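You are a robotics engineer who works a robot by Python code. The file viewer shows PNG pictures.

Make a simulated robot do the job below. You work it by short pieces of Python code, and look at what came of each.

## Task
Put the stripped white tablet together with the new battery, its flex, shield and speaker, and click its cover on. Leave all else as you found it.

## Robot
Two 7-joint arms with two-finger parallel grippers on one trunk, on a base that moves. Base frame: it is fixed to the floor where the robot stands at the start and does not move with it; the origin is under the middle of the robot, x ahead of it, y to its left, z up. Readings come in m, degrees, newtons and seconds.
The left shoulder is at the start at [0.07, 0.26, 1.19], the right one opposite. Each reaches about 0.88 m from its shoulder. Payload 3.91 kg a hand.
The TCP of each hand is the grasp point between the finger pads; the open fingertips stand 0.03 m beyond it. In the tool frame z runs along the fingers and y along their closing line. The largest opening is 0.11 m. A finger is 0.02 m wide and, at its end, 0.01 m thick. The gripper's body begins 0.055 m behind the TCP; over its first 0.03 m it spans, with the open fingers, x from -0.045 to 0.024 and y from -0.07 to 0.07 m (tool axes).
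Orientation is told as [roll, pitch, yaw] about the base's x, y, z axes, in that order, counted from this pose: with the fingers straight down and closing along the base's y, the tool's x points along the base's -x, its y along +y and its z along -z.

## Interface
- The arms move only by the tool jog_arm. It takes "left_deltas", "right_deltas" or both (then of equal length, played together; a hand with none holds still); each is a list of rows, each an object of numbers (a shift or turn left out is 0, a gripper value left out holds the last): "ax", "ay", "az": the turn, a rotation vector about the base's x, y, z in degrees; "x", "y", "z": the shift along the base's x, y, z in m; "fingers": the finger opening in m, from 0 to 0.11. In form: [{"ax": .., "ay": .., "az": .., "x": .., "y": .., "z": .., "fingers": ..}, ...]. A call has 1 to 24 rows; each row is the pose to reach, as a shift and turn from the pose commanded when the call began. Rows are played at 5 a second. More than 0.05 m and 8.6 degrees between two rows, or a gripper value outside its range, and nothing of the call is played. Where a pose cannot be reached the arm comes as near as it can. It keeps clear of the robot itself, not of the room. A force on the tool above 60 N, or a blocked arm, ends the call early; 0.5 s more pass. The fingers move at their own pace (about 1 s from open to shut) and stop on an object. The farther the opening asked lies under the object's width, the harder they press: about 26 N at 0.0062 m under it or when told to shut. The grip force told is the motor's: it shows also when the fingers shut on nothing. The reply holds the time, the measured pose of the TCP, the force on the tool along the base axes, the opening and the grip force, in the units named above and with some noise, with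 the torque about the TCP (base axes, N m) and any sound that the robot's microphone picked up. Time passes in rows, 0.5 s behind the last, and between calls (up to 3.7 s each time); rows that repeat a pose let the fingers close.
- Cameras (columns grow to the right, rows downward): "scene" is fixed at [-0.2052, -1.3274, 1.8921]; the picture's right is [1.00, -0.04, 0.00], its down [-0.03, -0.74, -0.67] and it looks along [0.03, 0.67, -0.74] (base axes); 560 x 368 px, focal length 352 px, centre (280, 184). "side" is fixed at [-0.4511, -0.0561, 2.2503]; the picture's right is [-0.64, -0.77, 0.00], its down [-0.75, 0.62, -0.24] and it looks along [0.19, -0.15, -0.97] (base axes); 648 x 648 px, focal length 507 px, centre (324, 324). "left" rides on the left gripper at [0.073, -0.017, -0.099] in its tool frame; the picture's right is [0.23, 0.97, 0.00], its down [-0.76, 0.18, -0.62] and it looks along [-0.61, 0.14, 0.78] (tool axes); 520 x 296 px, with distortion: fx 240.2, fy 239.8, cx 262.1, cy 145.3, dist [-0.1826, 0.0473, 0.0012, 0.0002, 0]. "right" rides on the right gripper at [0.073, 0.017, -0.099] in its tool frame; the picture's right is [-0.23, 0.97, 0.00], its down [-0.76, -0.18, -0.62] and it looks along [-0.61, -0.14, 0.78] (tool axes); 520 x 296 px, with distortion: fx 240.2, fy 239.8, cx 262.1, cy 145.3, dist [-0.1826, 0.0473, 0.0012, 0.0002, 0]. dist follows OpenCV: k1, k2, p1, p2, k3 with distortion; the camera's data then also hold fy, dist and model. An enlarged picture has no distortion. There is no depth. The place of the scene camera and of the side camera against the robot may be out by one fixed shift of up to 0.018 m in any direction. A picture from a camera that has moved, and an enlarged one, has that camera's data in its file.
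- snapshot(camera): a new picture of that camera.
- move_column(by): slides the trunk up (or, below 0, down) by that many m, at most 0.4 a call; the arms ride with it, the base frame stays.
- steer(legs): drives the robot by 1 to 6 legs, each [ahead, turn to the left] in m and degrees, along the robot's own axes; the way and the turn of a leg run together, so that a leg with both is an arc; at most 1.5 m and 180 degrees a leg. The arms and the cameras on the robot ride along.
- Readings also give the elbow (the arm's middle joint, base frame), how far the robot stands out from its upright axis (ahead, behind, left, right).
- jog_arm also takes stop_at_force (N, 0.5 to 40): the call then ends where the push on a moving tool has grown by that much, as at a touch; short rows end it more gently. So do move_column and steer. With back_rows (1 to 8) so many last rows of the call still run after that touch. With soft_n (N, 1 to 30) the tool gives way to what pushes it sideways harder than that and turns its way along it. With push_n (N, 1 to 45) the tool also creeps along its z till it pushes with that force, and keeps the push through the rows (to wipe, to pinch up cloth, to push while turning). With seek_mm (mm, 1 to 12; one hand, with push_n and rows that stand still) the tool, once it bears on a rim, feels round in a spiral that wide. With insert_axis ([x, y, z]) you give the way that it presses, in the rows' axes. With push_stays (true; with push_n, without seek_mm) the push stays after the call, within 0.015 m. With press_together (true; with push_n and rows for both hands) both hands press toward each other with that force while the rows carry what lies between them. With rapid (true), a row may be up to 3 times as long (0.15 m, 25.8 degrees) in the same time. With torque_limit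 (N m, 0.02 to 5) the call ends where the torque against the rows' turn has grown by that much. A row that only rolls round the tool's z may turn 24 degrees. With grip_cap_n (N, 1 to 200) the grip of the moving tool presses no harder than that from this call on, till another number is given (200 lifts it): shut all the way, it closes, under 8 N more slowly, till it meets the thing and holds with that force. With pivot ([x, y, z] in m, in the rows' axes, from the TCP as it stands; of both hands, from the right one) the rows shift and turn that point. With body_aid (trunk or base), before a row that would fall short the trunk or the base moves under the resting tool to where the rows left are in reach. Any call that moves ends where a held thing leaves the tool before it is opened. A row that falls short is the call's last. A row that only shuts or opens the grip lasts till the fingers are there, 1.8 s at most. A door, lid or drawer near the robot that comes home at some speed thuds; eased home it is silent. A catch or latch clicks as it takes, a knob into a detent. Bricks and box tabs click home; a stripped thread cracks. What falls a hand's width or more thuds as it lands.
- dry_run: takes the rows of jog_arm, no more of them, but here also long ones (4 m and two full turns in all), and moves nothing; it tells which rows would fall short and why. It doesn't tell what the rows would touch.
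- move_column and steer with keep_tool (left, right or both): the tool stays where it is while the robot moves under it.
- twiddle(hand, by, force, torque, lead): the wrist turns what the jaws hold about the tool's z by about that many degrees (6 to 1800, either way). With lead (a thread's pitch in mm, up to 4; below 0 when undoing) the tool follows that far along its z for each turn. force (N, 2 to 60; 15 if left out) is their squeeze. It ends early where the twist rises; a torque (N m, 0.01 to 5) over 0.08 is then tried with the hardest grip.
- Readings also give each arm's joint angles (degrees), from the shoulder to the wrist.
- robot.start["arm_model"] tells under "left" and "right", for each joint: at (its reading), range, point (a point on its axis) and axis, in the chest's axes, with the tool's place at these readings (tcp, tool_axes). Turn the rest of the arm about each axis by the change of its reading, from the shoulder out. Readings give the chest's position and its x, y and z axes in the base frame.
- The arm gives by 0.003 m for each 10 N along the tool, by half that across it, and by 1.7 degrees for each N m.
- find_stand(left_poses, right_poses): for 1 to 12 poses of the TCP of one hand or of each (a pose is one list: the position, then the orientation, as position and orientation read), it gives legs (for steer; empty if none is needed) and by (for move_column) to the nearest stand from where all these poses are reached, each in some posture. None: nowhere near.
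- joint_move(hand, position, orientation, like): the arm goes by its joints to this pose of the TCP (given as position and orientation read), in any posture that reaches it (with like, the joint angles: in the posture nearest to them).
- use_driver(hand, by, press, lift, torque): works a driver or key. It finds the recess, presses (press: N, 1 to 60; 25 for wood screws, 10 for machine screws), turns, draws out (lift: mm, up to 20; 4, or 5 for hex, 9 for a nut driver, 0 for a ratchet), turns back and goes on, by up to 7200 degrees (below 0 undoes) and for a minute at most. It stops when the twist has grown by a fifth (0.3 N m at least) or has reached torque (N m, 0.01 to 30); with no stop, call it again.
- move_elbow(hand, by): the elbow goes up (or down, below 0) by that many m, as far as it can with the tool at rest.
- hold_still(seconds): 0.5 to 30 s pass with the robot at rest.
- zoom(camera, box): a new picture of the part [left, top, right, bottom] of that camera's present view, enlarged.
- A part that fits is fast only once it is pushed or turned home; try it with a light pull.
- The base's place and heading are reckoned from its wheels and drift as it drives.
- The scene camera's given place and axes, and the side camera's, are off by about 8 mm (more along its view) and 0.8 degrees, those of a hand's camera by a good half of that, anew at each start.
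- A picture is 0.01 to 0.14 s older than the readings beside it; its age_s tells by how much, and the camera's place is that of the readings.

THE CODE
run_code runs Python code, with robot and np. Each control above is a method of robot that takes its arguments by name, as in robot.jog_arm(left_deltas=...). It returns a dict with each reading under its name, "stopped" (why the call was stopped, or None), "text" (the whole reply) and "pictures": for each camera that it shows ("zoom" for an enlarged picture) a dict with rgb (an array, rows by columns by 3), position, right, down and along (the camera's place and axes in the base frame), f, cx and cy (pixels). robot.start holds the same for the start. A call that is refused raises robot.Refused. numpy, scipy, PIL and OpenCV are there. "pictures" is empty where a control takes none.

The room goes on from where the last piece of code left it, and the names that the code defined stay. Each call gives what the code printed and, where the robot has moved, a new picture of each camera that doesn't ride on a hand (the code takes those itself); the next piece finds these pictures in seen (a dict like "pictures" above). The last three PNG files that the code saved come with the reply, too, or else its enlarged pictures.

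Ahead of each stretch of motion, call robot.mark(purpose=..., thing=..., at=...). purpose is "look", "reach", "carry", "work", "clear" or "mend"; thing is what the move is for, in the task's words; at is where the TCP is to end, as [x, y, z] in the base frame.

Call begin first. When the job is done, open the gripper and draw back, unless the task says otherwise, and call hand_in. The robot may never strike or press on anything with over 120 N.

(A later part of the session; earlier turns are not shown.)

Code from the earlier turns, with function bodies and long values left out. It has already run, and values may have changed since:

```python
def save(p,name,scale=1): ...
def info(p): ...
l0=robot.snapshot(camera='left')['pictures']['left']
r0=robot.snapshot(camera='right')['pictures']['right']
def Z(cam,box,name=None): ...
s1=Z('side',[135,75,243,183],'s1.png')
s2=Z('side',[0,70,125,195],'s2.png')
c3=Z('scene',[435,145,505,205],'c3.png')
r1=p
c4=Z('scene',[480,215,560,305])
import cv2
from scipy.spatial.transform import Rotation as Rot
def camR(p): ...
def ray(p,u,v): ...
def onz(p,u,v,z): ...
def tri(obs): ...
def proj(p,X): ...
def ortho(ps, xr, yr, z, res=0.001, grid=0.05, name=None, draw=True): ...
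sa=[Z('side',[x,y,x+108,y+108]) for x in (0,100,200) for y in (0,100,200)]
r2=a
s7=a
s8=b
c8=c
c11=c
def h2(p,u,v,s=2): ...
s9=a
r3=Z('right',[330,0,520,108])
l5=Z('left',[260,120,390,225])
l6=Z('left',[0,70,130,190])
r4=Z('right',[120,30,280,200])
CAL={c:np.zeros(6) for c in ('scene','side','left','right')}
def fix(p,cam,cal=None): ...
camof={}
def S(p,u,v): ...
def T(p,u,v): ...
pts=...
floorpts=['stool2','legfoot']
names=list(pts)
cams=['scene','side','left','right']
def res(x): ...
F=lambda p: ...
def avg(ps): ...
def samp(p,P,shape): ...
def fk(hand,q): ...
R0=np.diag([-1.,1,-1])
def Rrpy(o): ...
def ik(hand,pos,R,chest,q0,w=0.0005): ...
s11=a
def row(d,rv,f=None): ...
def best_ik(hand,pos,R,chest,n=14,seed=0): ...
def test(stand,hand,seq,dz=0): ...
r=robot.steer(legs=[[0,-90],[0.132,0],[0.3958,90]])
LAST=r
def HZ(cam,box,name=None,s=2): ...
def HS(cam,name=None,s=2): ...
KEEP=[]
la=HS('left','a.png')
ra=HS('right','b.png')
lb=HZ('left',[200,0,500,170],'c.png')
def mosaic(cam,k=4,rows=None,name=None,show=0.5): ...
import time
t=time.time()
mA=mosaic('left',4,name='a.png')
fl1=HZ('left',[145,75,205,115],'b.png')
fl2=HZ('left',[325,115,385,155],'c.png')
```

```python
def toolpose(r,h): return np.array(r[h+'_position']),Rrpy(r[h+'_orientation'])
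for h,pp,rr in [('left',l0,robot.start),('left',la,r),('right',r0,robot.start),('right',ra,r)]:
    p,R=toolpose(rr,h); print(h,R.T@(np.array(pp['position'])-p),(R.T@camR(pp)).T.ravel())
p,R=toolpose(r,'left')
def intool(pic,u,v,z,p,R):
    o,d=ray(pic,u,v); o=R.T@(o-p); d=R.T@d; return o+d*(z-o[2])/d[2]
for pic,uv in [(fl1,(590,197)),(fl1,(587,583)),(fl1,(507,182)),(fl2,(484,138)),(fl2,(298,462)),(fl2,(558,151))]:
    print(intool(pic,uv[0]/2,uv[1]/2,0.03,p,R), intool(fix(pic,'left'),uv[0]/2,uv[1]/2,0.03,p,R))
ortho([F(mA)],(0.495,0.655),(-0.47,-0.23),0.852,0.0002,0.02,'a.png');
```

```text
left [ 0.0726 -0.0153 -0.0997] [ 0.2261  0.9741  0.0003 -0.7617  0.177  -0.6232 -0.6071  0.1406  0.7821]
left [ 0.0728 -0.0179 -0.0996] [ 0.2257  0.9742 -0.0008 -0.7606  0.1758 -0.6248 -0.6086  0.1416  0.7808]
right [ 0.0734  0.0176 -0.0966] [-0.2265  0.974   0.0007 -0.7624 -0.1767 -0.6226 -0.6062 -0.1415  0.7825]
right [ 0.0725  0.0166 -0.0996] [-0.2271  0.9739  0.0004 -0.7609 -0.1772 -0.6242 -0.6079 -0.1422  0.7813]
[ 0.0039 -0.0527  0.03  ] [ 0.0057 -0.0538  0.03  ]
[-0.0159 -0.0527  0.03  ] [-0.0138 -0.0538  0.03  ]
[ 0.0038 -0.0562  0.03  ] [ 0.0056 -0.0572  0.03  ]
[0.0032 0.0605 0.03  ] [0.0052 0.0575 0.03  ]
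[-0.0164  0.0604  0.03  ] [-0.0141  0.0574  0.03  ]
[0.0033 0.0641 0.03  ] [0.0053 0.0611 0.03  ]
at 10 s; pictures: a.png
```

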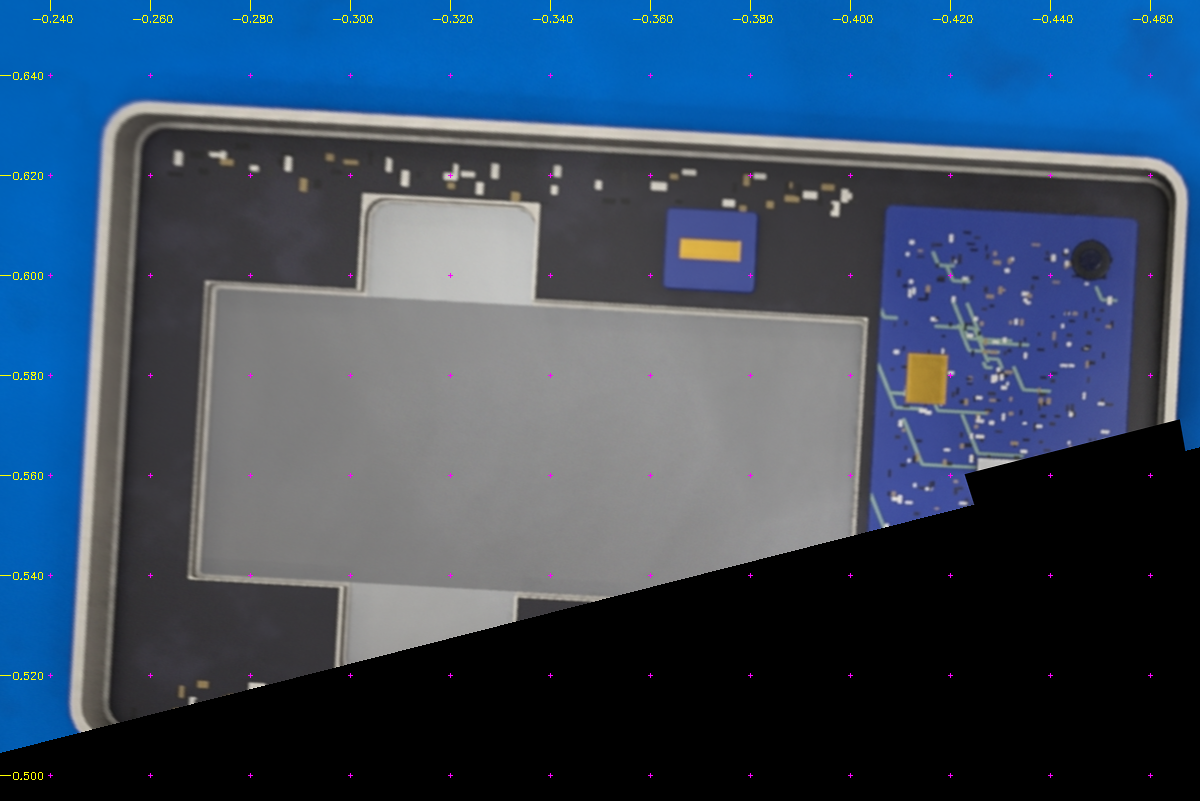

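```python
from scipy.sparse import lil_matrix
def orth(M):
    U,_,Vt=np.linalg.svd(M); return U@Vt
MR={'left':orth(np.array([[0.2264,0.9740,0],[-0.7614,0.1770,-0.6236],[-0.6074,0.1412,0.7817]]).T),
    'right':orth(np.array([[-0.2264,0.9740,0],[-0.7614,-0.1770,-0.6236],[-0.6074,-0.1412,0.7817]]).T)}
MP={'left':np.array([0.0728,-0.0169,-0.0994]),'right':np.array([0.0728,0.0169,-0.0994])}
def tool_from_pic(p,cam):
    R=orth(camR(p))@MR[cam].T; return np.array(p['position'])-R@MP[cam],R
def rpy(R): return Rot.from_matrix(R@R0.T).as_euler('xyz',degrees=True)
mAr=mosaic('right',4)
fr1=HZ('right',[140,108,200,148],'a.png'); fr2=HZ('right',[335,70,395,110],'b.png')
for i in range(3):
    p=robot.snapshot(camera='left'); print(p['pictures']['left']['position'],p.get('left_position'))
print(tool_from_pic(la,'left')[0],rpy(tool_from_pic(la,'left')[1]),tool_from_pic(ra,'right')[0],rpy(tool_from_pic(ra,'right')[1]))
print(tool_from_pic(l0,'left')[0],rpy(tool_from_pic(l0,'left')[1]),tool_from_pic(r0,'right')[0],rpy(tool_from_pic(r0,'right')[1]))
```

```text
[ 0.545  -0.4453  1.0988] None
[ 0.545  -0.4453  1.0988] None
[ 0.545  -0.4453  1.0988] None
[ 0.6174 -0.4269  0.9994] [-0.0362  0.0216  1.2579] [ 0.6652 -0.8227  0.9926] [-0.0342 -0.0374  1.1569]
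[ 0.3835 -0.0445  0.999 ] [-0.0255  0.0258 -0.0198] [ 0.4229 -0.4431  0.9914] [-0.0233  0.085  -0.0013]
at 10 s; pictures: a.png, b.png
```

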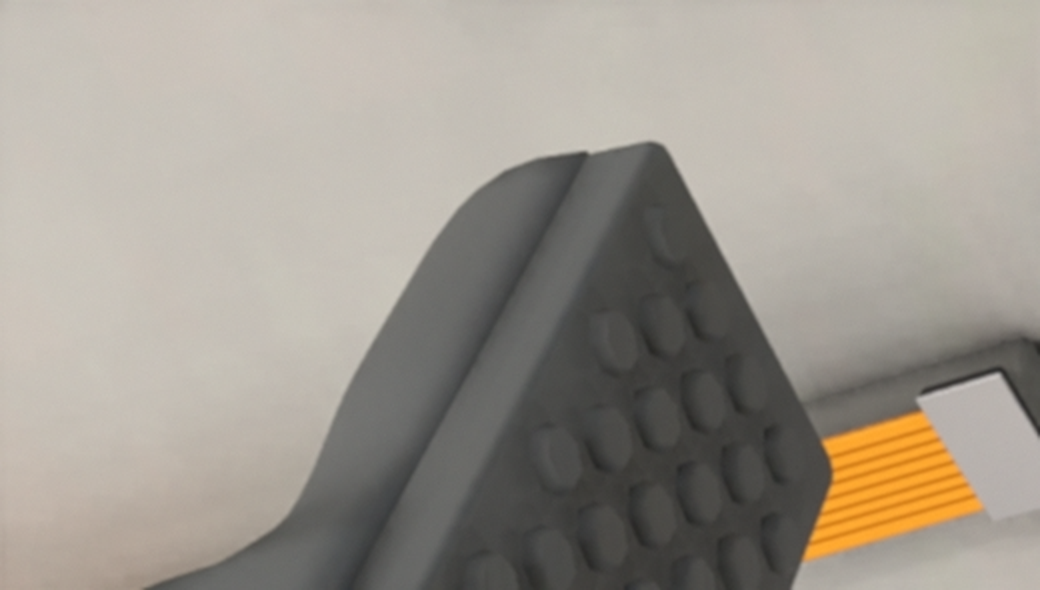

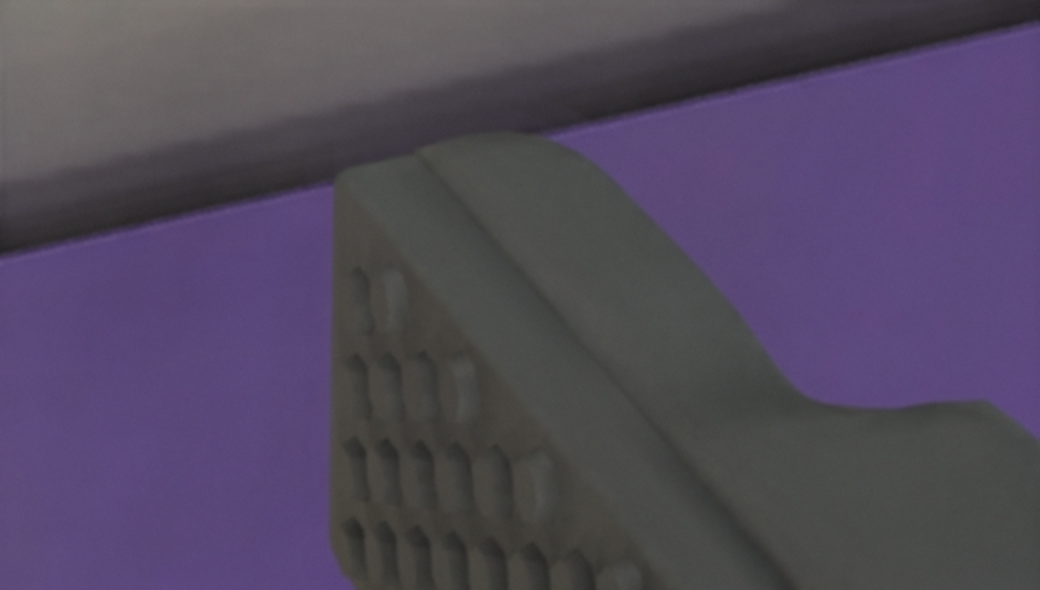

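```python
def hand_mask(p):
    # pixels covered by fingers / housing
    cam=camof[id(p)]; h,w=p['rgb'].shape[:2]; m=np.ones((h,w),np.uint8)
    if 'valid' in p: m&=p['valid'].astype(np.uint8)
    if cam in ('left','right'):
        tp,R=tool_from_pic(p,cam); q=fix(p,cam); op=p.get('opening',0.11)
        boxes=[((-0.013,0.013),(s*(op/2-0.002),s*(op/2+0.019)),(-0.06,0.032)) for s in (1,-1)]+[((-0.03,0.023),(-0.075,0.075),(-0.062,-0.05))]+p.get('held',[])
        for b in boxes:
            C=np.array([[x,y,z] for x in b[0] for y in b[1] for z in b[2]]); uv=proj(q,C@R.T+tp)
            cv2.fillConvexPoly(m,cv2.convexHull(np.clip(uv,-2e4,2e4).astype(np.int32)),0)
    return m
sift=cv2.SIFT_create(contrastThreshold=0.012)
def feats(p,z=0.848,res=0.0004,shift=(0,0),box=(0.45,1.02,-0.9,0.58),maxd=0.55):
    q=fix(p,camof[id(p)]); h,w=p['rgb'].shape[:2]
    xs=np.arange(box[0],box[1],0.01); ys=np.arange(box[2],box[3],0.01); X,Y=np.meshgrid(xs,ys,indexing='ij')
    hm=hand_mask(p)
    def vis(X,Y):
        P=np.stack([X.ravel(),Y.ravel(),np.full(X.size,z)],1); uv=proj(q,P); d=P-q['position']
        ok=(uv[:,0]>1)&(uv[:,0]<w-2)&(uv[:,1]>1)&(uv[:,1]<h-2)&(d@q['along']>0.02)
        if camof[id(p)] in('left','right'): ok&=(np.linalg.norm(d,axis=1)<maxd)&(-d[:,2]/np.linalg.norm(d,axis=1)>0.4)
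        ok[ok]=hm[uv[ok,1].astype(int),uv[ok,0].astype(int)]>0
        return ok.reshape(X.shape),uv.reshape(X.shape+(2,))
    ok,_=vis(X,Y)
    if not ok.any(): return None
    xs=np.arange(X[ok].max()+0.01,X[ok].min()-0.01,-res); ys=np.arange(Y[ok].max()+0.01,Y[ok].min()-0.01,-res); X,Y=np.meshgrid(xs,ys,indexing='ij')
    ok,uv=vis(X,Y); uv=(uv-0.5).astype(np.float32)
    g=cv2.cvtColor(np.asarray(p['rgb']).astype(np.uint8),cv2.COLOR_RGB2GRAY)
    if p['f']>900 and camof[id(p)] in('left','right'): g=cv2.GaussianBlur(g,(0,0),0.8)
    I=cv2.remap(g,uv[...,0],uv[...,1],cv2.INTER_LINEAR)
    mk=cv2.erode(ok.astype(np.uint8),np.ones((13,13)))*255
    kp=sift.detect(I,mk); seen_=set(); k2=[]
    for k in kp:
        key=(round(k.pt[0]),round(k.pt[1]),round(k.size))
        if key in seen_ or k.size>16: continue
        seen_.add(key); k.angle=0; k2.append(k)
    if len(k2)<3: return None
    k2,de=sift.compute(I,k2)
    xy=np.array([[xs[0]-(k.pt[1]-0.25)*res,ys[0]-(k.pt[0]-0.25)*res] for k in k2])
    return dict(xy=xy+np.array(shift),uv=proj(q,np.c_[xy,np.full(len(xy),z)]),de=de)
def match(fa,fb,gate=0.012,tol=0.0025):
    if fa is None or fb is None: return []
    from scipy.spatial.distance import cdist
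    D=cdist(fa['de'],fb['de']); G=cdist(fa['xy'],fb['xy'])>gate; D[G]=1e4
    j=D.argmin(1); i=np.arange(len(j)); d1=D[i,j]; mut=D.argmin(0)[j]==i; D[i,j]=1e4; d2=D.min(1)
    ok=mut&(d1<230)&(d1<0.75*d2)
    i=i[ok];j=j[ok]
    if len(i)<8: return []
    M,inl=cv2.estimateAffine2D(fa['xy'][i]*1000,fb['xy'][j]*1000,ransacReprojThreshold=tol*1000)
    if M is None or inl.sum()<7: return []
    inl=inl.ravel()>0
    return list(zip(i[inl],j[inl]))
def tracks_from(views,FE,gate=0.012,tol=0.0025,verbose=True):
    par={}
    def fd(a):
        while par.setdefault(a,a)!=a: a=par[a]
        return a
    for a in range(len(views)):
        for b in range(a):
            if np.allclose(views[a]['position'],views[b]['position']): continue
            m=match(FE[a],FE[b],gate,tol)
            if m and verbose: print((b,a,len(m)),end=' ')
            for i,j in m: par[fd((a,i))]=fd((b,j))
    T_={}
    for k in list(par): T_.setdefault(fd(k),[]).append(k)
    return [[(views[a],*FE[a]['uv'][i]) for a,i in t] for t in T_.values() if len(set(a for a,i in t))==len(t)]
for p in sa: camof[id(p)]='side'
mA['post']=True; mAr['post']=True
views=[s1,s2,s9,s8,s11,c11,c4,c8,c3,r1,r2,r3,r4,l5,l6,mA,mAr]
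FE=[feats(p,shift=(0.011,0.005) if p.get('post') else (0,0)) for p in views]
print([0 if f is None else len(f['xy']) for f in FE])
TR=tracks_from(views,FE); print(len(TR))
```

```text
Traceback (most recent call last):
  File "code26", line 70, in <module>
    FE=[feats(p,shift=(0.011,0.005) if p.get('post') else (0,0)) for p in views]
        ~~~~~^^^^^^^^^^^^^^^^^^^^^^^^^^^^^^^^^^^^^^^^^^^^^^^^^^^
  File "code26", line 15, in feats
    q=fix(p,camof[id(p)]); h,w=p['rgb'].shape[:2]
            ~~~~~^^^^^^^
KeyError: 140162501714880
at 10 s; pictures: none, as the robot has not moved
```

```python
camof[id(s11)]='side'
FE=[feats(p,shift=(0.011,0.005) if p.get('post') else (0,0)) for p in views]
print([0 if f is None else len(f['xy']) for f in FE])
TR=tracks_from(views,FE); print(len(TR))
FING={'left':[(fl1,590/2,197/2,1,-1),(fl1,587/2,583/2,-1,-1),(fl2,484/2,138/2,1,1),(fl2,298/2,462/2,-1,1)],
      'right':[(fr1,662/2,139/2,1,-1),(fr1,835/2,474/2,-1,-1),(fr2,334/2,172/2,1,1),(fr2,331/2,555/2,-1,1)]}
def BA(tracks,cams,use_drift=True,sig_view=(0.0005,0.05),floor=(),verbose=True,fing=True,extra=None,prior=None):
    # one pose correction for each distinct hand-camera pose
    key=lambda p:(camof[id(p)],)+tuple(np.round(p['position'],5))
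    vk={}; obs=[]
    for ti,t in enumerate(tracks):
        for p,u,v in t:
            k=key(p)
            if k not in vk: vk[k]=(len(vk),p)
            obs.append((ti,vk[k][0],(u-p['cx'])/p['f'],(v-p['cy'])/p['f'],min(p['f'],1000 if camof[id(p)] in ('left','right') else 2500)))
    obs=np.array(obs); ti=obs[:,0].astype(int); vi=obs[:,1].astype(int)
    V=[p for _,p in sorted(vk.values(),key=lambda t:t[0])]; nv=len(V); nc=len(cams)
    Rn=np.array([orth(camR(p)) for p in V]); Pn=np.array([p['position'] for p in V],float); ci=np.array([cams.index(camof[id(p)]) for p in V])
    post=np.array([bool(p.get('post')) and use_drift for p in V]); hand=np.array([camof[id(p)] in('left','right') for p in V])
    X0=np.array([tri([(fix(p,camof[id(p)]),u,v) for p,u,v in t])[0] for t in tracks])
    for i,t in enumerate(tracks):
        if i not in floor and abs(X0[i,2]-0.85)>0.03: X0[i]=onz(F(t[0][0]),t[0][1],t[0][2],0.85)
    n0=6*nc+6+6*nv
    def poses(x):
        c=x[:6*nc].reshape(nc,6)[ci]; dr=x[6*nc:6*nc+3]; e=x[6*nc+6:n0].reshape(nv,6)
        R=Rn@Rot.from_rotvec(c[:,3:]).as_matrix(); P=Pn+np.einsum('nij,nj->ni',Rn,c[:,:3])
        R=Rot.from_rotvec(e[:,3:]).as_matrix()@R; P=P+e[:,:3]
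        Rz=Rot.from_rotvec([0,0,dr[2]]).as_matrix(); c0=np.array([0.235,-0.388,0])
        R[post]=Rz@R[post]; P[post]=(P[post]-c0)@Rz.T+c0+np.r_[dr[:2],0]
        return R,P
    def pri(x):
        r=[]
        for i,c in enumerate(cams):
            sp,sr=(0.010,0.5) if c in('scene','side') else (0.003,0.3)
            r+=list(x[6*i:6*i+3]/sp)+list(x[6*i+3:6*i+6]/np.radians(sr))
        r+=list(x[6*nc:6*nc+3]/(0.01,0.01,0.01)); g=x[6*nc+3:6*nc+6]; r+=list(g/(0.0006,0.0007,0.0005))
        e=x[6*nc+6:n0].reshape(nv,6); s=np.where(hand[:,None],np.r_[[sig_view[0]]*3,[np.radians(sig_view[1])]*3][None],1e-5); r+=list((e/s).ravel())
        for i,c in enumerate(cams):
            if c in FING and fing:
                for p,u,v,sx,sy in FING[c]:
                    tp,R=tool_from_pic(p,c); P=tp+R@np.array([sx*(0.0097+g[0]),sy*(0.055+g[1]),0.03+g[2]])
                    r+=list((proj(fix(p,c,{c:x[6*i:6*i+6]}),P)[0]-(u,v))/2.0)
        return np.array(r)
    def rep(x):
        R,P=poses(x); X=x[n0:].reshape(-1,3); c=np.einsum('nji,nj->ni',R[vi],X[ti]-P[vi])
        return (c[:,:2]/c[:,2:]-obs[:,2:4])*obs[:,4:5]/0.7
    x=np.r_[np.concatenate([CAL[c] for c in cams]),np.zeros(6+6*nv),X0.ravel()]
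    npt=len(tracks); zs=np.full(npt,0.05); z0=np.full(npt,0.85)
    for i in floor: zs[i]=0.004; z0[i]=0
    for it in range(25):
        r=rep(x); en=np.linalg.norm(r,axis=1); sc=max(2.0,40*0.5**it); w=1/np.sqrt(1+(en/sc)**2)
        Jc=np.zeros((len(obs),2,n0)); rp=pri(x); Jp=np.zeros((len(rp),n0))
        for k in range(n0):
            y=x.copy(); y[k]+=1e-6; Jc[:,:,k]=(rep(y)-r)/1e-6
            if k<6*nc+6: Jp[:,k]=(pri(y)-rp)/1e-6
        e0=6*nc+6; s=np.where(hand[:,None],np.r_[[sig_view[0]]*3,[np.radians(sig_view[1])]*3][None],1e-5).ravel(); Jp[e0+np.arange(6*nv),e0+np.arange(6*nv)]=1/s
        Jx=np.zeros((len(obs),2,3))
        for k in range(3):
            y=x.copy(); y[n0+k::3]+=1e-6; Jx[:,:,k]=(rep(y)-r)/1e-6
        Jc*=w[:,None,None]; Jx*=w[:,None,None]; rw=r*w[:,None]
        U=Jc.reshape(-1,n0).T@Jc.reshape(-1,n0)+Jp.T@Jp; gc=Jc.reshape(-1,n0).T@rw.ravel()+Jp.T@rp
        Vv=np.zeros((npt,3,3)); Wm=np.zeros((npt,n0,3)); gx=np.zeros((npt,3))
        np.add.at(Vv,ti,np.einsum('nki,nkj->nij',Jx,Jx)); np.add.at(Wm,ti,np.einsum('nki,nkj->nij',Jc,Jx)); np.add.at(gx,ti,np.einsum('nki,nk->ni',Jx,rw))
        Vv[:,2,2]+=1/zs**2; gx[:,2]+=(x[n0+2::3]-z0)/zs**2
        Vi=np.linalg.inv(Vv); WV=Wm@Vi
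        Sm=U-np.einsum('nij,nkj->ik',WV,Wm,optimize=True); dc=-np.linalg.solve(Sm,gc-np.einsum('nij,nj->i',WV,gx))
        dx=-np.einsum('nij,nj->ni',Vi,gx+np.einsum('nij,i->nj',Wm,dc))
        x=x+np.r_[dc,dx.ravel()]
        if it>6 and np.abs(dc).max()<5e-6: break
    sd=np.sqrt(np.diag(np.linalg.inv(Sm))); en=np.linalg.norm(rep(x),axis=1)*0.7
    R,P=poses(x)
    out=dict(cal={c:x[6*i:6*i+6] for i,c in enumerate(cams)},drift=x[6*nc:6*nc+3],g=x[6*nc+3:6*nc+6],X=x[n0:].reshape(-1,3),e=x[6*nc+6:n0].reshape(nv,6),pose={key(p):(R[i],P[i]) for i,p in enumerate(V)},en=en,ti=ti)
    if verbose:
        for i,c in enumerate(cams): print(c,np.round(x[6*i:6*i+3]*1e3,2),np.round(np.degrees(x[6*i+3:6*i+6]),2),'sd',np.round(sd[6*i:6*i+3]*1e3,2),np.round(np.degrees(sd[6*i+3:6*i+6]),2))
        print('drift',out['drift'],'g',out['g']*1e3,'median px',np.median(en))
        for i in range(nv):
            if hand[i]: print(' view',i,Pn[i],np.round(out['e'][i,:3]*1e3,2),np.round(np.degrees(out['e'][i,3:]),3),(vi==i).sum(),round(np.median(en[vi==i]),2))
    return out
man=[pts[n] for n in names]
B=BA(man+TR,cams,floor=[names.index(n) for n in floorpts])
for i,n in enumerate(names): print(n,B['X'][i])
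```

```text
[1993, 2513, 867, 250, 2798, 1859, 987, 382, 1158, 196, 143, 137, 233, 100, 201, 1153, 577]
(0, 5, 44) (2, 5, 46) (4, 5, 16) (4, 6, 7) (1, 7, 66) (0, 8, 29) (1, 8, 8) (2, 8, 10) (0, 9, 8) (5, 9, 18) (8, 9, 33) (5, 10, 29) (8, 10, 33) (0, 11, 11) (8, 11, 17) (5, 12, 12) (8, 12, 18) (0, 14, 8) (8, 14, 9) (9, 14, 10) (12, 14, 7) (0, 15, 75) (2, 15, 41) (4, 15, 23) (5, 15, 117) (8, 15, 96) (5, 16, 46) (6, 16, 29) 512
scene [-0.29  1.1   3.54] [ 0.4  -0.65 -0.33] sd [2.5  3.18 2.51] [0.09 0.1  0.1 ]
side [-1.05 13.68 10.62] [ 0.33  0.28 -0.2 ] sd [3.47 2.82 3.09] [0.1  0.13 0.07]
left [-2.3  -5.61 -0.76] [ 0.01 -0.27 -0.17] sd [0.3  0.49 1.16] [0.14 0.1  0.06]
right [-3.58 -0.61 -1.2 ] [0.14 0.52 0.36] sd [0.32 0.48 1.17] [0.13 0.11 0.06]
drift [ 0.0102  0.0076 -0.0049] g [-0.0377  0.0718 -0.1134] median px 0.12470003970396956
 view 1 [ 0.3502 -0.4262  1.0909] [0.25 0.2  0.86] [ 0.04  -0.023 -0.011] 154 0.14
 view 3 [ 0.3107 -0.0613  1.0984] [-0.25 -0.24 -0.35] [-0.018  0.017 -0.01 ] 34 0.17
 view 4 [ 0.545  -0.4453  1.0988] [-0.01  0.25 -0.38] [ 0.018 -0.005 -0.008] 213 0.09
 view 5 [ 0.592  -0.8072  1.0919] [ 0.03 -0.23 -0.08] [-0.018  0.002  0.004] 58 0.03
fsock [ 0.6114 -0.3696  0.8541]
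bsock [ 0.5859 -0.4121  0.8539]
nsock [ 0.5296 -0.3647  0.8538]
lens [ 0.6092 -0.4446  0.8546]
baynh [ 0.5402 -0.3963  0.852 ]
chip [ 0.5189 -0.4419  0.8552]
b1 [0.9755 0.0424 0.8511]
b2 [ 0.9763 -0.0869  0.8514]
b3 [ 0.9181 -0.0871  0.8514]
b4 [0.9184 0.042  0.851 ]
plug [0.9277 0.0554 0.8523]
knot [0.8905 0.0007 0.8471]
flexfar [0.5984 0.1388 0.8494]
matc [0.5052 0.1015 0.8488]
matc2 [0.5062 0.0183 0.8486]
spk [0.533  0.4678 0.85  ]
spot [ 0.4805 -0.2637  0.8463]
stool2 [ 0.697   0.0587 -0.0002]
legfoot [ 0.5047 -0.9862 -0.001 ]
oldmat [ 0.5118 -0.5108  0.8483]
covmat [ 0.7795 -0.3692  0.8492]
at 10 s; pictures: none, as the robot has not moved
```

```python
for c in cams: CAL[c]=B['cal'][c].copy()
DR=B['drift'].copy(); P0=dict(zip(names,B['X'][:len(names)]))
def rec(X):
    c0=np.array([0.235,-0.388,0]); return (np.array(X)-c0-np.r_[DR[:2],0])@Rot.from_rotvec([0,0,-DR[2]]).as_matrix().T+c0
print({n:rec(P0[n]) for n in ('b1','b2','b3','b4','plug','bsock','fsock','nsock','spk','flexfar')})
from scipy.interpolate import PchipInterpolator, CubicSpline
def now(h):
    p=robot.snapshot(camera=h)['pictures'][h]; return tool_from_pic(p,h)
def plan(h,wps,f=None,vmax=0.04,wmax=8.0,nmin=2,start=None,n=None):
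    # wps: (position, [roll,pitch,yaw]) with yaw unwrapped from the present one
    p0,Rs=start or now(h); o0=rpy(Rs); o0[2]+=360*round((YAW[h]-o0[2])/360)
    W=np.array([np.r_[p0,o0]]+[np.r_[p,o] for p,o in wps])
    d=np.diff(W,axis=0); L=np.maximum(np.linalg.norm(d[:,:3],axis=1)/vmax,np.linalg.norm(d[:,3:],axis=1)/wmax)+1e-6
    s=np.r_[0,np.cumsum(L)]; sp=PchipInterpolator(s,W)
    ss=np.linspace(0,s[-1],400); Wd=sp(ss); d=np.diff(Wd,axis=0); l=np.r_[0,np.cumsum(np.maximum(np.linalg.norm(d[:,:3],axis=1)/vmax,np.linalg.norm(d[:,3:],axis=1)/wmax)+1e-9)]
    n=n or max(nmin,int(np.ceil(l[-1]+ (1.5 if l[-1]>2 else 0))))
    wt=np.ones(n)
    if n>=4: wt[0]=0.5; wt[-1]=0.35; wt[-2]=0.7
    t=np.cumsum(wt)/wt.sum()*l[-1]; Q=sp(np.interp(t,l,ss))
    rows=[]; prev=np.zeros(3)
    for q in Q:
        rv=Rot.from_matrix(Rrpy(q[3:])@Rs.T).as_rotvec(degrees=True)
        a=np.linalg.norm(rv)
        if a>1e-6:
            alt=rv*(a-360)/a
            if np.linalg.norm(alt-prev)<np.linalg.norm(rv-prev): rv=alt
        prev=rv; rows.append(row(q[:3]-p0,rv,f))
    return rows,W[-1,5]
YAW={'left':1.2,'right':1.2}
def show(r,hs=('left',)):
    print('t',r['time_s'],'stopped',r['stopped'])
    for h in hs:
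        p,R=now(h); print(h,'cam-tcp',p,np.round(rpy(R),2),'F',r[h+'_force'],'T',r[h+'_ft_torque'],'open',r[h+'_opening'],'grip',r[h+'_grasp_force'],'q',r[h+'_joint angles'])
    std=('time_s','left_','right_','trunk travel','robot x','stands out','chest axes')
    print([l for l in r['text'].split('\n') if not l.startswith(std)])
def go(h,wps,f=None,dry=True,hold=0,**kw):
    global LAST
    pk={k:kw.pop(k) for k in ('vmax','wmax','nmin','n') if k in kw}
    rows,y=plan(h,wps,f,**pk); rows+=[dict(rows[-1])]*hold
    if dry:
        t=robot.dry_run(**{h+'_deltas':rows})['text']
        if 'every row is in reach' not in t: print('NOT RUN',t); return None
    LAST=robot.jog_arm(**{h+'_deltas':rows},**kw); YAW[h]=y; show(LAST,(h,)); return LAST
robot.mark(purpose='reach',thing='new battery',at=[0.905,-0.041,0.94])
r=go('left',[((0.80,-0.21,0.99),(0,0,55)),((0.905,-0.041,0.94),(0,0,90.3))],f=0.092)
if r: mB=mosaic('left',4,name='a.png')
```

```text
{'b1': array([0.9632, 0.0385, 0.8511]), 'b2': array([ 0.9646, -0.0908,  0.8514]), 'b3': array([ 0.9065, -0.0913,  0.8514]), 'b4': array([0.9062, 0.0378, 0.851 ]), 'plug': array([0.9154, 0.0512, 0.8523]), 'bsock': array([ 0.5759, -0.4179,  0.8539]), 'fsock': array([ 0.6012, -0.3754,  0.8541]), 'nsock': array([ 0.5193, -0.3708,  0.8538]), 'spk': array([0.5187, 0.4616, 0.85  ]), 'flexfar': array([0.5856, 0.133 , 0.8494])}
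t 12.9 stopped None
left cam-tcp [ 0.9088 -0.0393  0.939 ] [ 0.26  0.01 90.36] F [-0.1, 0.0, -0.1] T [0.02, 0.01, 0.03] open 0.0919 grip 0.0 q [103.6, 15.8, -138.0, 47.7, -63.5, 38.8, -145.3]
["left joints allow a turn about the tool's z of: [30.0, -330.0]", 'chest position: [0.233, -0.3883, 1.1875]']
at 13 s; pictures: scene, side, a.png
```

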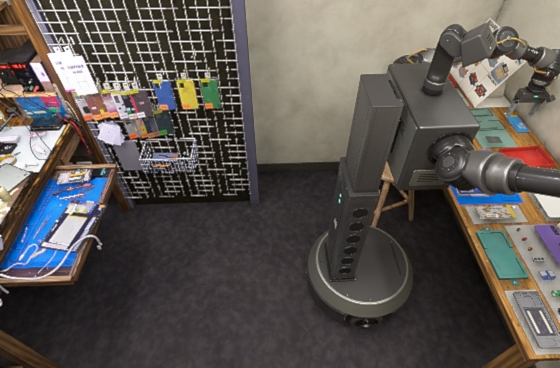

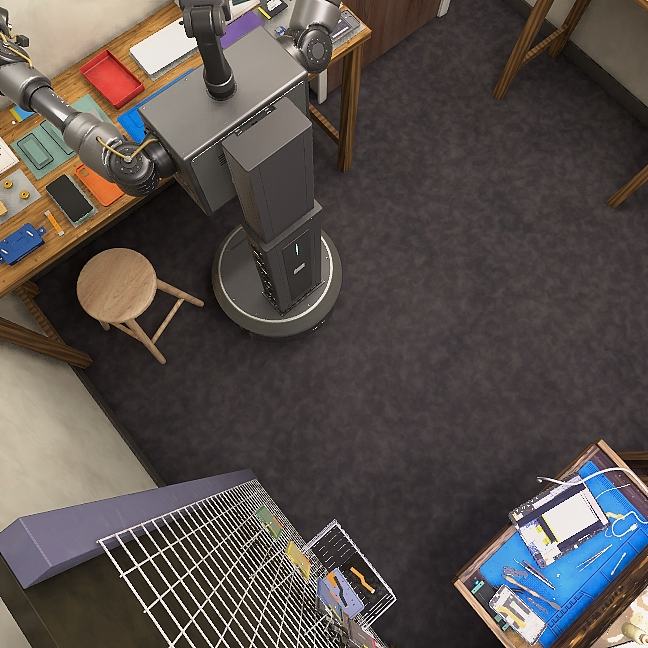

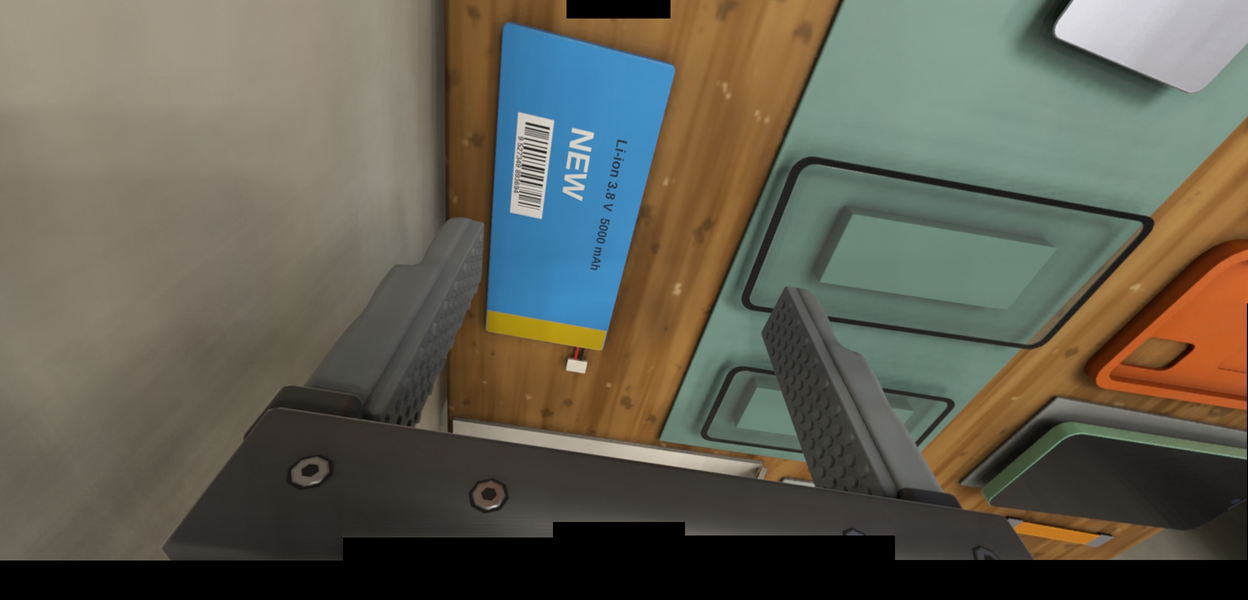

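```python
mB['post']=True
views.append(mB); FE.append(feats(mB,shift=(0.012,0.004)))
camof[id(s7)]='side'; views.append(s7); FE.append(feats(s7))
TR=tracks_from(views,FE); print(len(TR))
B=BA(man+TR,cams,floor=[names.index(n) for n in floorpts])
for c in cams: CAL[c]=B['cal'][c].copy()
DR=B['drift'].copy(); P0=dict(zip(names,B['X'][:len(names)]))
print({n:rec(P0[n]) for n in ('b1','b2','b3','b4','plug','knot')})
ortho([F(mB)],(0.85,1.0),(-0.11,0.09),0.8512,0.0002,0.02,'a.png')
w=HZ('scene',[480,10,560,125],'b.png')
```

```text
(0, 5, 44) (2, 5, 46) (4, 5, 16) (4, 6, 7) (1, 7, 66) (0, 8, 29) (1, 8, 8) (2, 8, 10) (0, 9, 8) (5, 9, 18) (8, 9, 33) (5, 10, 29) (8, 10, 33) (0, 11, 11) (8, 11, 17) (5, 12, 12) (8, 12, 18) (0, 14, 8) (8, 14, 9) (9, 14, 10) (12, 14, 7) (0, 15, 75) (2, 15, 41) (4, 15, 23) (5, 15, 117) (8, 15, 96) (5, 16, 46) (6, 16, 29) (1, 17, 61) (7, 17, 50) (15, 17, 8) (7, 18, 37) (17, 18, 57) 617
scene [0.07 0.54 3.03] [ 0.39 -0.67 -0.35] sd [1.93 1.71 1.84] [0.05 0.07 0.07]
side [-0.41 12.99  9.43] [ 0.3   0.28 -0.24] sd [2.26 2.43 2.13] [0.08 0.08 0.07]
left [-2.41 -5.58 -1.85] [ 0.   -0.23 -0.2 ] sd [0.24 0.39 0.86] [0.09 0.08 0.05]
right [-3.64 -0.5  -2.25] [0.15 0.54 0.34] sd [0.28 0.42 0.88] [0.11 0.09 0.06]
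drift [ 0.0104  0.0078 -0.0051] g [ 0.037   0.4984 -0.    ] median px 0.1246848305365657
 view 1 [ 0.3502 -0.4262  1.0909] [0.32 0.18 0.85] [ 0.038 -0.025 -0.009] 154 0.14
 view 3 [ 0.3107 -0.0613  1.0984] [-0.32 -0.22 -0.4 ] [-0.017  0.021 -0.017] 34 0.18
 view 4 [ 0.545  -0.4453  1.0988] [-0.18  0.42 -0.43] [ 0.018  0.005 -0.012] 221 0.09
 view 5 [ 0.592  -0.8072  1.0919] [ 0.01 -0.21 -0.08] [-0.019  0.004  0.009] 58 0.03
 view 6 [ 0.9266 -0.112   1.0383] [ 0.19 -0.19  0.04] [ 0.004 -0.006  0.025] 115 0.06
{'b1': array([0.962 , 0.0387, 0.8518]), 'b2': array([ 0.9635, -0.0906,  0.8521]), 'b3': array([ 0.9054, -0.0911,  0.8522]), 'b4': array([0.905 , 0.038 , 0.8517]), 'plug': array([0.9142, 0.0515, 0.853 ]), 'knot': array([ 0.8773, -0.0035,  0.8478])}
at 13 s; pictures: a.png, b.png
```

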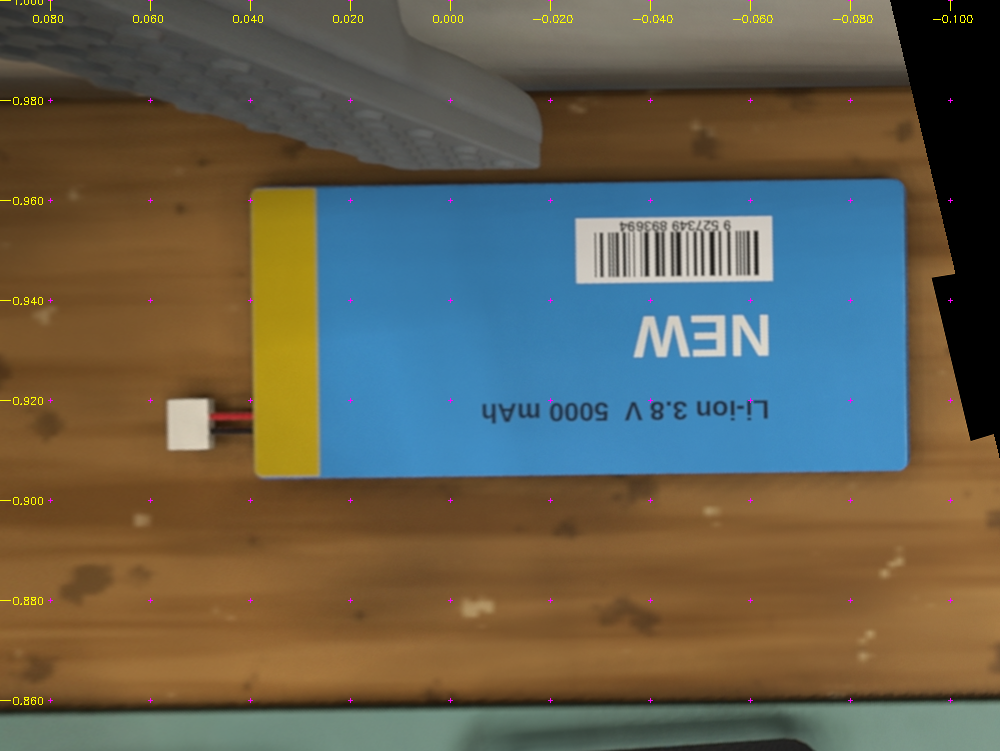

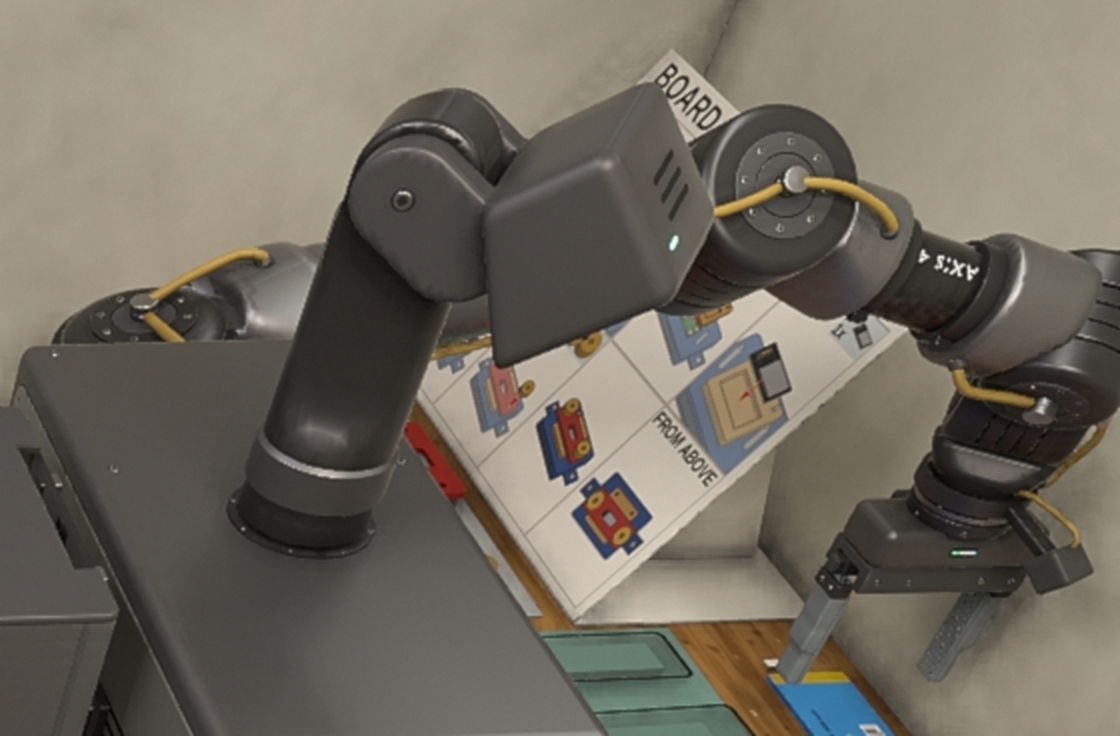

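```python
robot.mark(purpose='reach',thing='new battery',at=[0.9212,-0.041,0.878])
r=go('left',[((0.919,-0.041,0.912),(0,0,90.7)),((0.9212,-0.041,0.883),(0,0,90.7))],vmax=0.015)
mC=mosaic('left',3,name='a.png'); mC['post']=True
ortho([F(mC)],(0.85,1.0),(-0.11,0.05),0.8525,0.0002,0.02,'b.png');
```

```text
t 14.6 stopped None
left cam-tcp [ 0.9188 -0.0419  0.8828] [-0.31  0.05 90.71] F [0.1, 0.4, 0.4] T [-0.02, 0.0, 0.0] open 0.0919 grip 0.0 q [96.5, 13.2, -139.9, 40.5, -58.4, 39.4, -144.5]
["left joints allow a turn about the tool's z of: [30.0, -340.0]", 'chest position: [0.2329, -0.3881, 1.1875]']
at 15 s; pictures: scene, side, a.png, b.png
```

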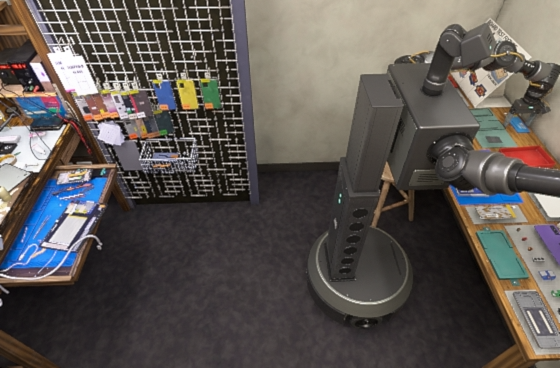

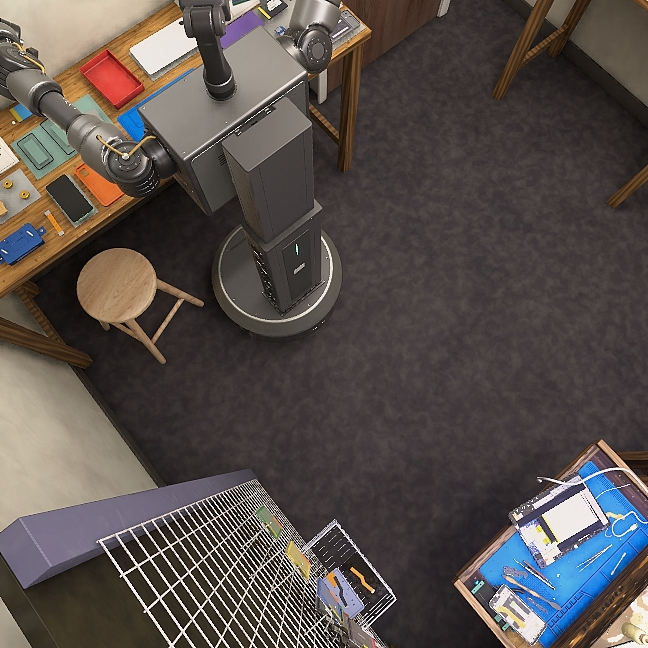

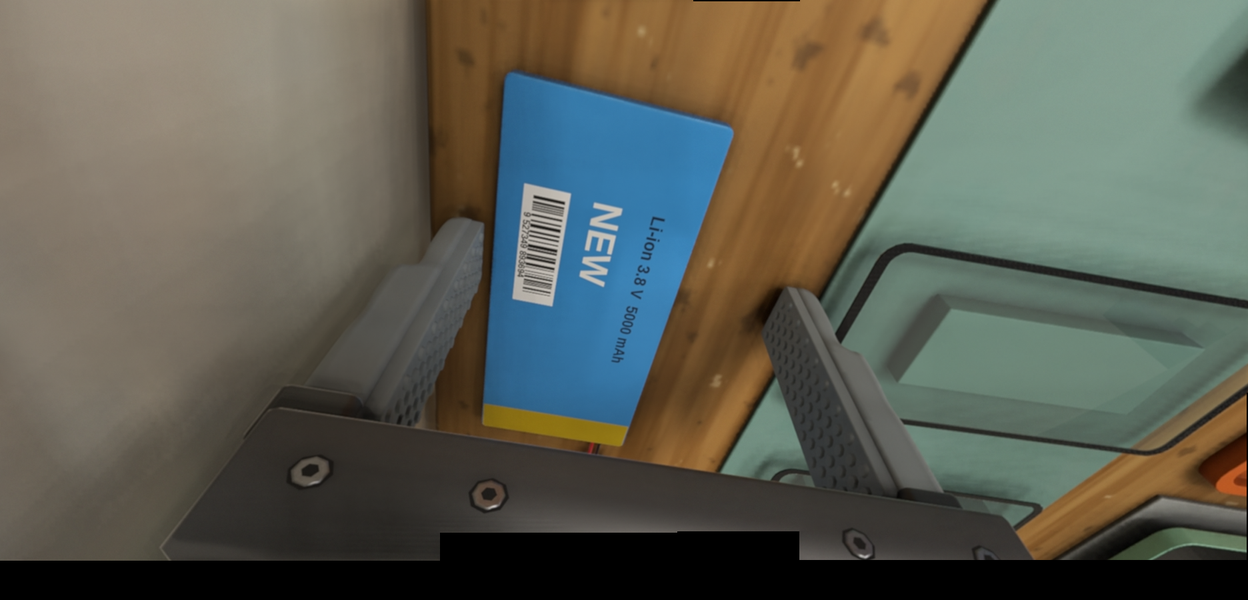

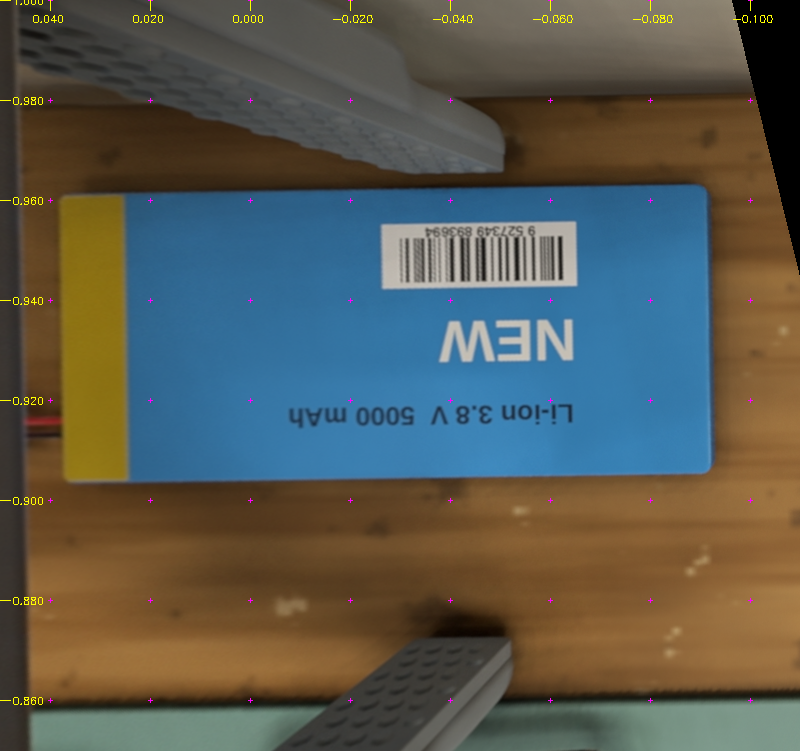

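```python
def rel(h,steps,f=None,**kw):
    global LAST
    rows=[row(np.array(s[:3])/1000,s[3:6] if len(s)>=6 else (0,0,0),(s[6] if len(s)==7 else f)) for s in steps]
    LAST=robot.jog_arm(**{h+'_deltas':rows},**kw); show(LAST,(h,)); return LAST
r=rel('left',[(0,0,-z) for z in (1.5,3,4,5,6,7,8)],stop_at_force=2.5)
print(r['left_position'])
a=HZ('left',[150,20,400,200],'a.png')
```

```text
t 16.4 stopped stopped in row 7 (left hand): the force on the tool changed by as much as was asked; the commanded pose now lies on the row's line, as far along as the tool got
left cam-tcp [ 0.9182 -0.0417  0.8803] [-0.28  0.13 90.58] F [0.2, 0.1, 0.7] T [0.02, 0.04, -0.02] open 0.0919 grip 0.1 q [96.3, 13.4, -139.7, 40.9, -58.3, 38.9, -144.3]
["left joints allow a turn about the tool's z of: [30.0, -340.0]", 'chest position: [0.2328, -0.3881, 1.1875]', "stopped in row 7 (left hand): the force on the tool changed by as much as was asked; the commanded pose now lies on the row's line, as far along as the tool got"]
[0.9173, -0.0418, 0.8804]
at 16 s; pictures: scene, side, a.png
```

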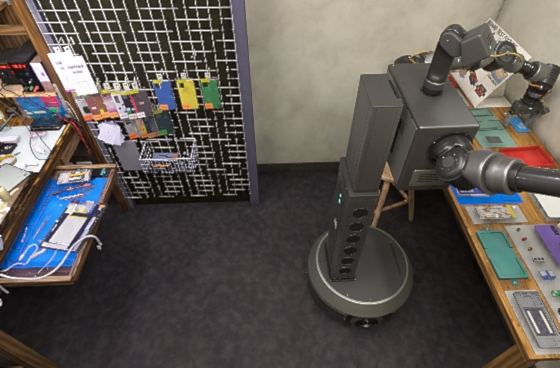

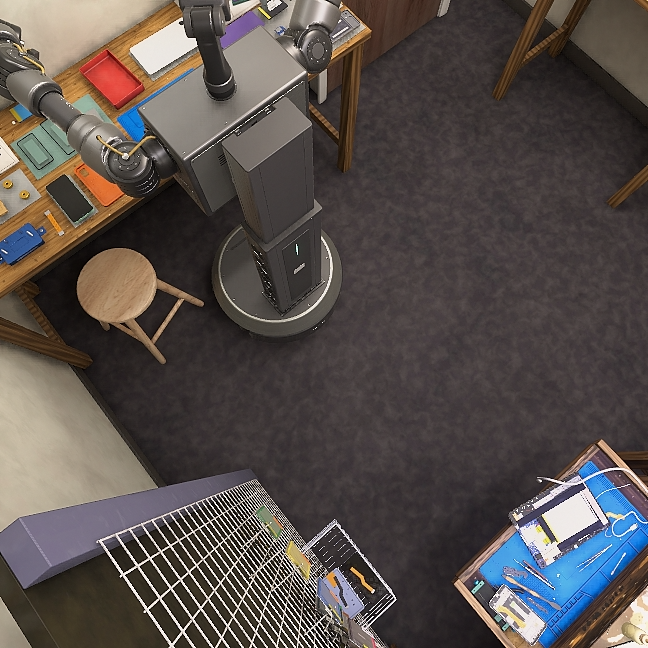

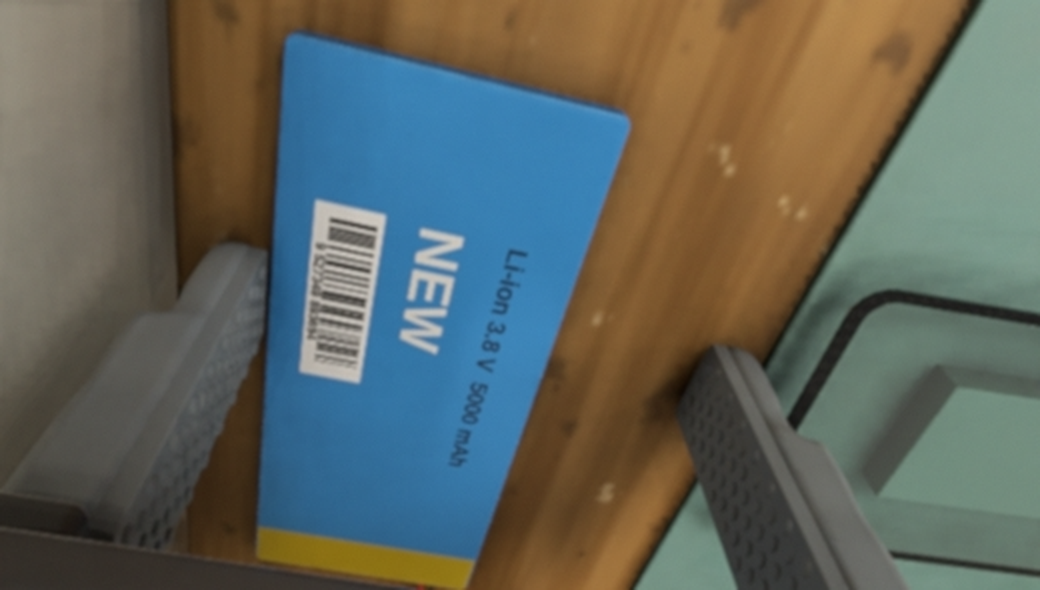

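```python
mD=mosaic('left',4); mD['post']=True
for m in (mC,mD): views.append(m); FE.append(feats(m,shift=(0.012,0.004)))
TR=tracks_from(views,FE,verbose=False); print(len(TR))
B=BA(man+TR,cams,floor=[names.index(n) for n in floorpts])
X=B['X']; m=(X[:,0]>0.87)&(X[:,0]<0.91)&(abs(X[:,1]+0.03)<0.1); print('bench',np.median(X[m,2]),m.sum()); m=(X[:,0]>0.925)&(X[:,0]<0.97)&(abs(X[:,1]+0.03)<0.05); print('bat',np.median(X[m,2]),m.sum())
a=HZ('left',[185,80,235,125],'a.png'); b=HZ('left',[315,110,365,150],'b.png'); c=HZ('scene',[520,95,552,122],'c.png')
```

```text
725
scene [0.05 0.48 3.58] [ 0.4  -0.67 -0.36] sd [1.82 1.56 1.68] [0.05 0.06 0.07]
side [-0.21 13.23 10.41] [ 0.32  0.26 -0.24] sd [2.06 2.29 1.93] [0.08 0.07 0.07]
left [-2.44 -5.68 -1.99] [-0.03 -0.23 -0.2 ] sd [0.23 0.36 0.81] [0.07 0.07 0.05]
right [-3.71 -0.52 -2.39] [0.14 0.56 0.34] sd [0.27 0.4  0.84] [0.1  0.09 0.05]
drift [ 0.0104  0.0081 -0.0054] g [0.05   0.563  0.0501] median px 0.13402884644701946
 view 1 [ 0.3502 -0.4262  1.0909] [0.34 0.23 0.83] [ 0.039 -0.027 -0.01 ] 154 0.14
 view 3 [ 0.3107 -0.0613  1.0984] [-0.34 -0.27 -0.38] [-0.021  0.021 -0.018] 34 0.18
 view 4 [ 0.545  -0.4453  1.0988] [-0.24  0.38 -0.38] [0.022 0.009 0.004] 221 0.09
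 view 5 [ 0.592  -0.8072  1.0919] [ 0.02 -0.16 -0.04] [-0.017  0.004  0.012] 58 0.03
 view 6 [ 0.9266 -0.112   1.0383] [-0.3  -0.17  0.24] [-0.01  -0.002  0.05 ] 157 0.13
 view 7 [ 0.9361 -0.1144  0.9824] [0.44 0.32 0.34] [-0.027 -0.017 -0.081] 170 0.14
 view 8 [ 0.9353 -0.1141  0.9799] [ 0.1  -0.34 -0.67] [0.045 0.01  0.039] 166 0.12
bench 0.8479705650052942 56
bat 0.8525694622678203 122
at 16 s; pictures: a.png, b.png, c.png
```

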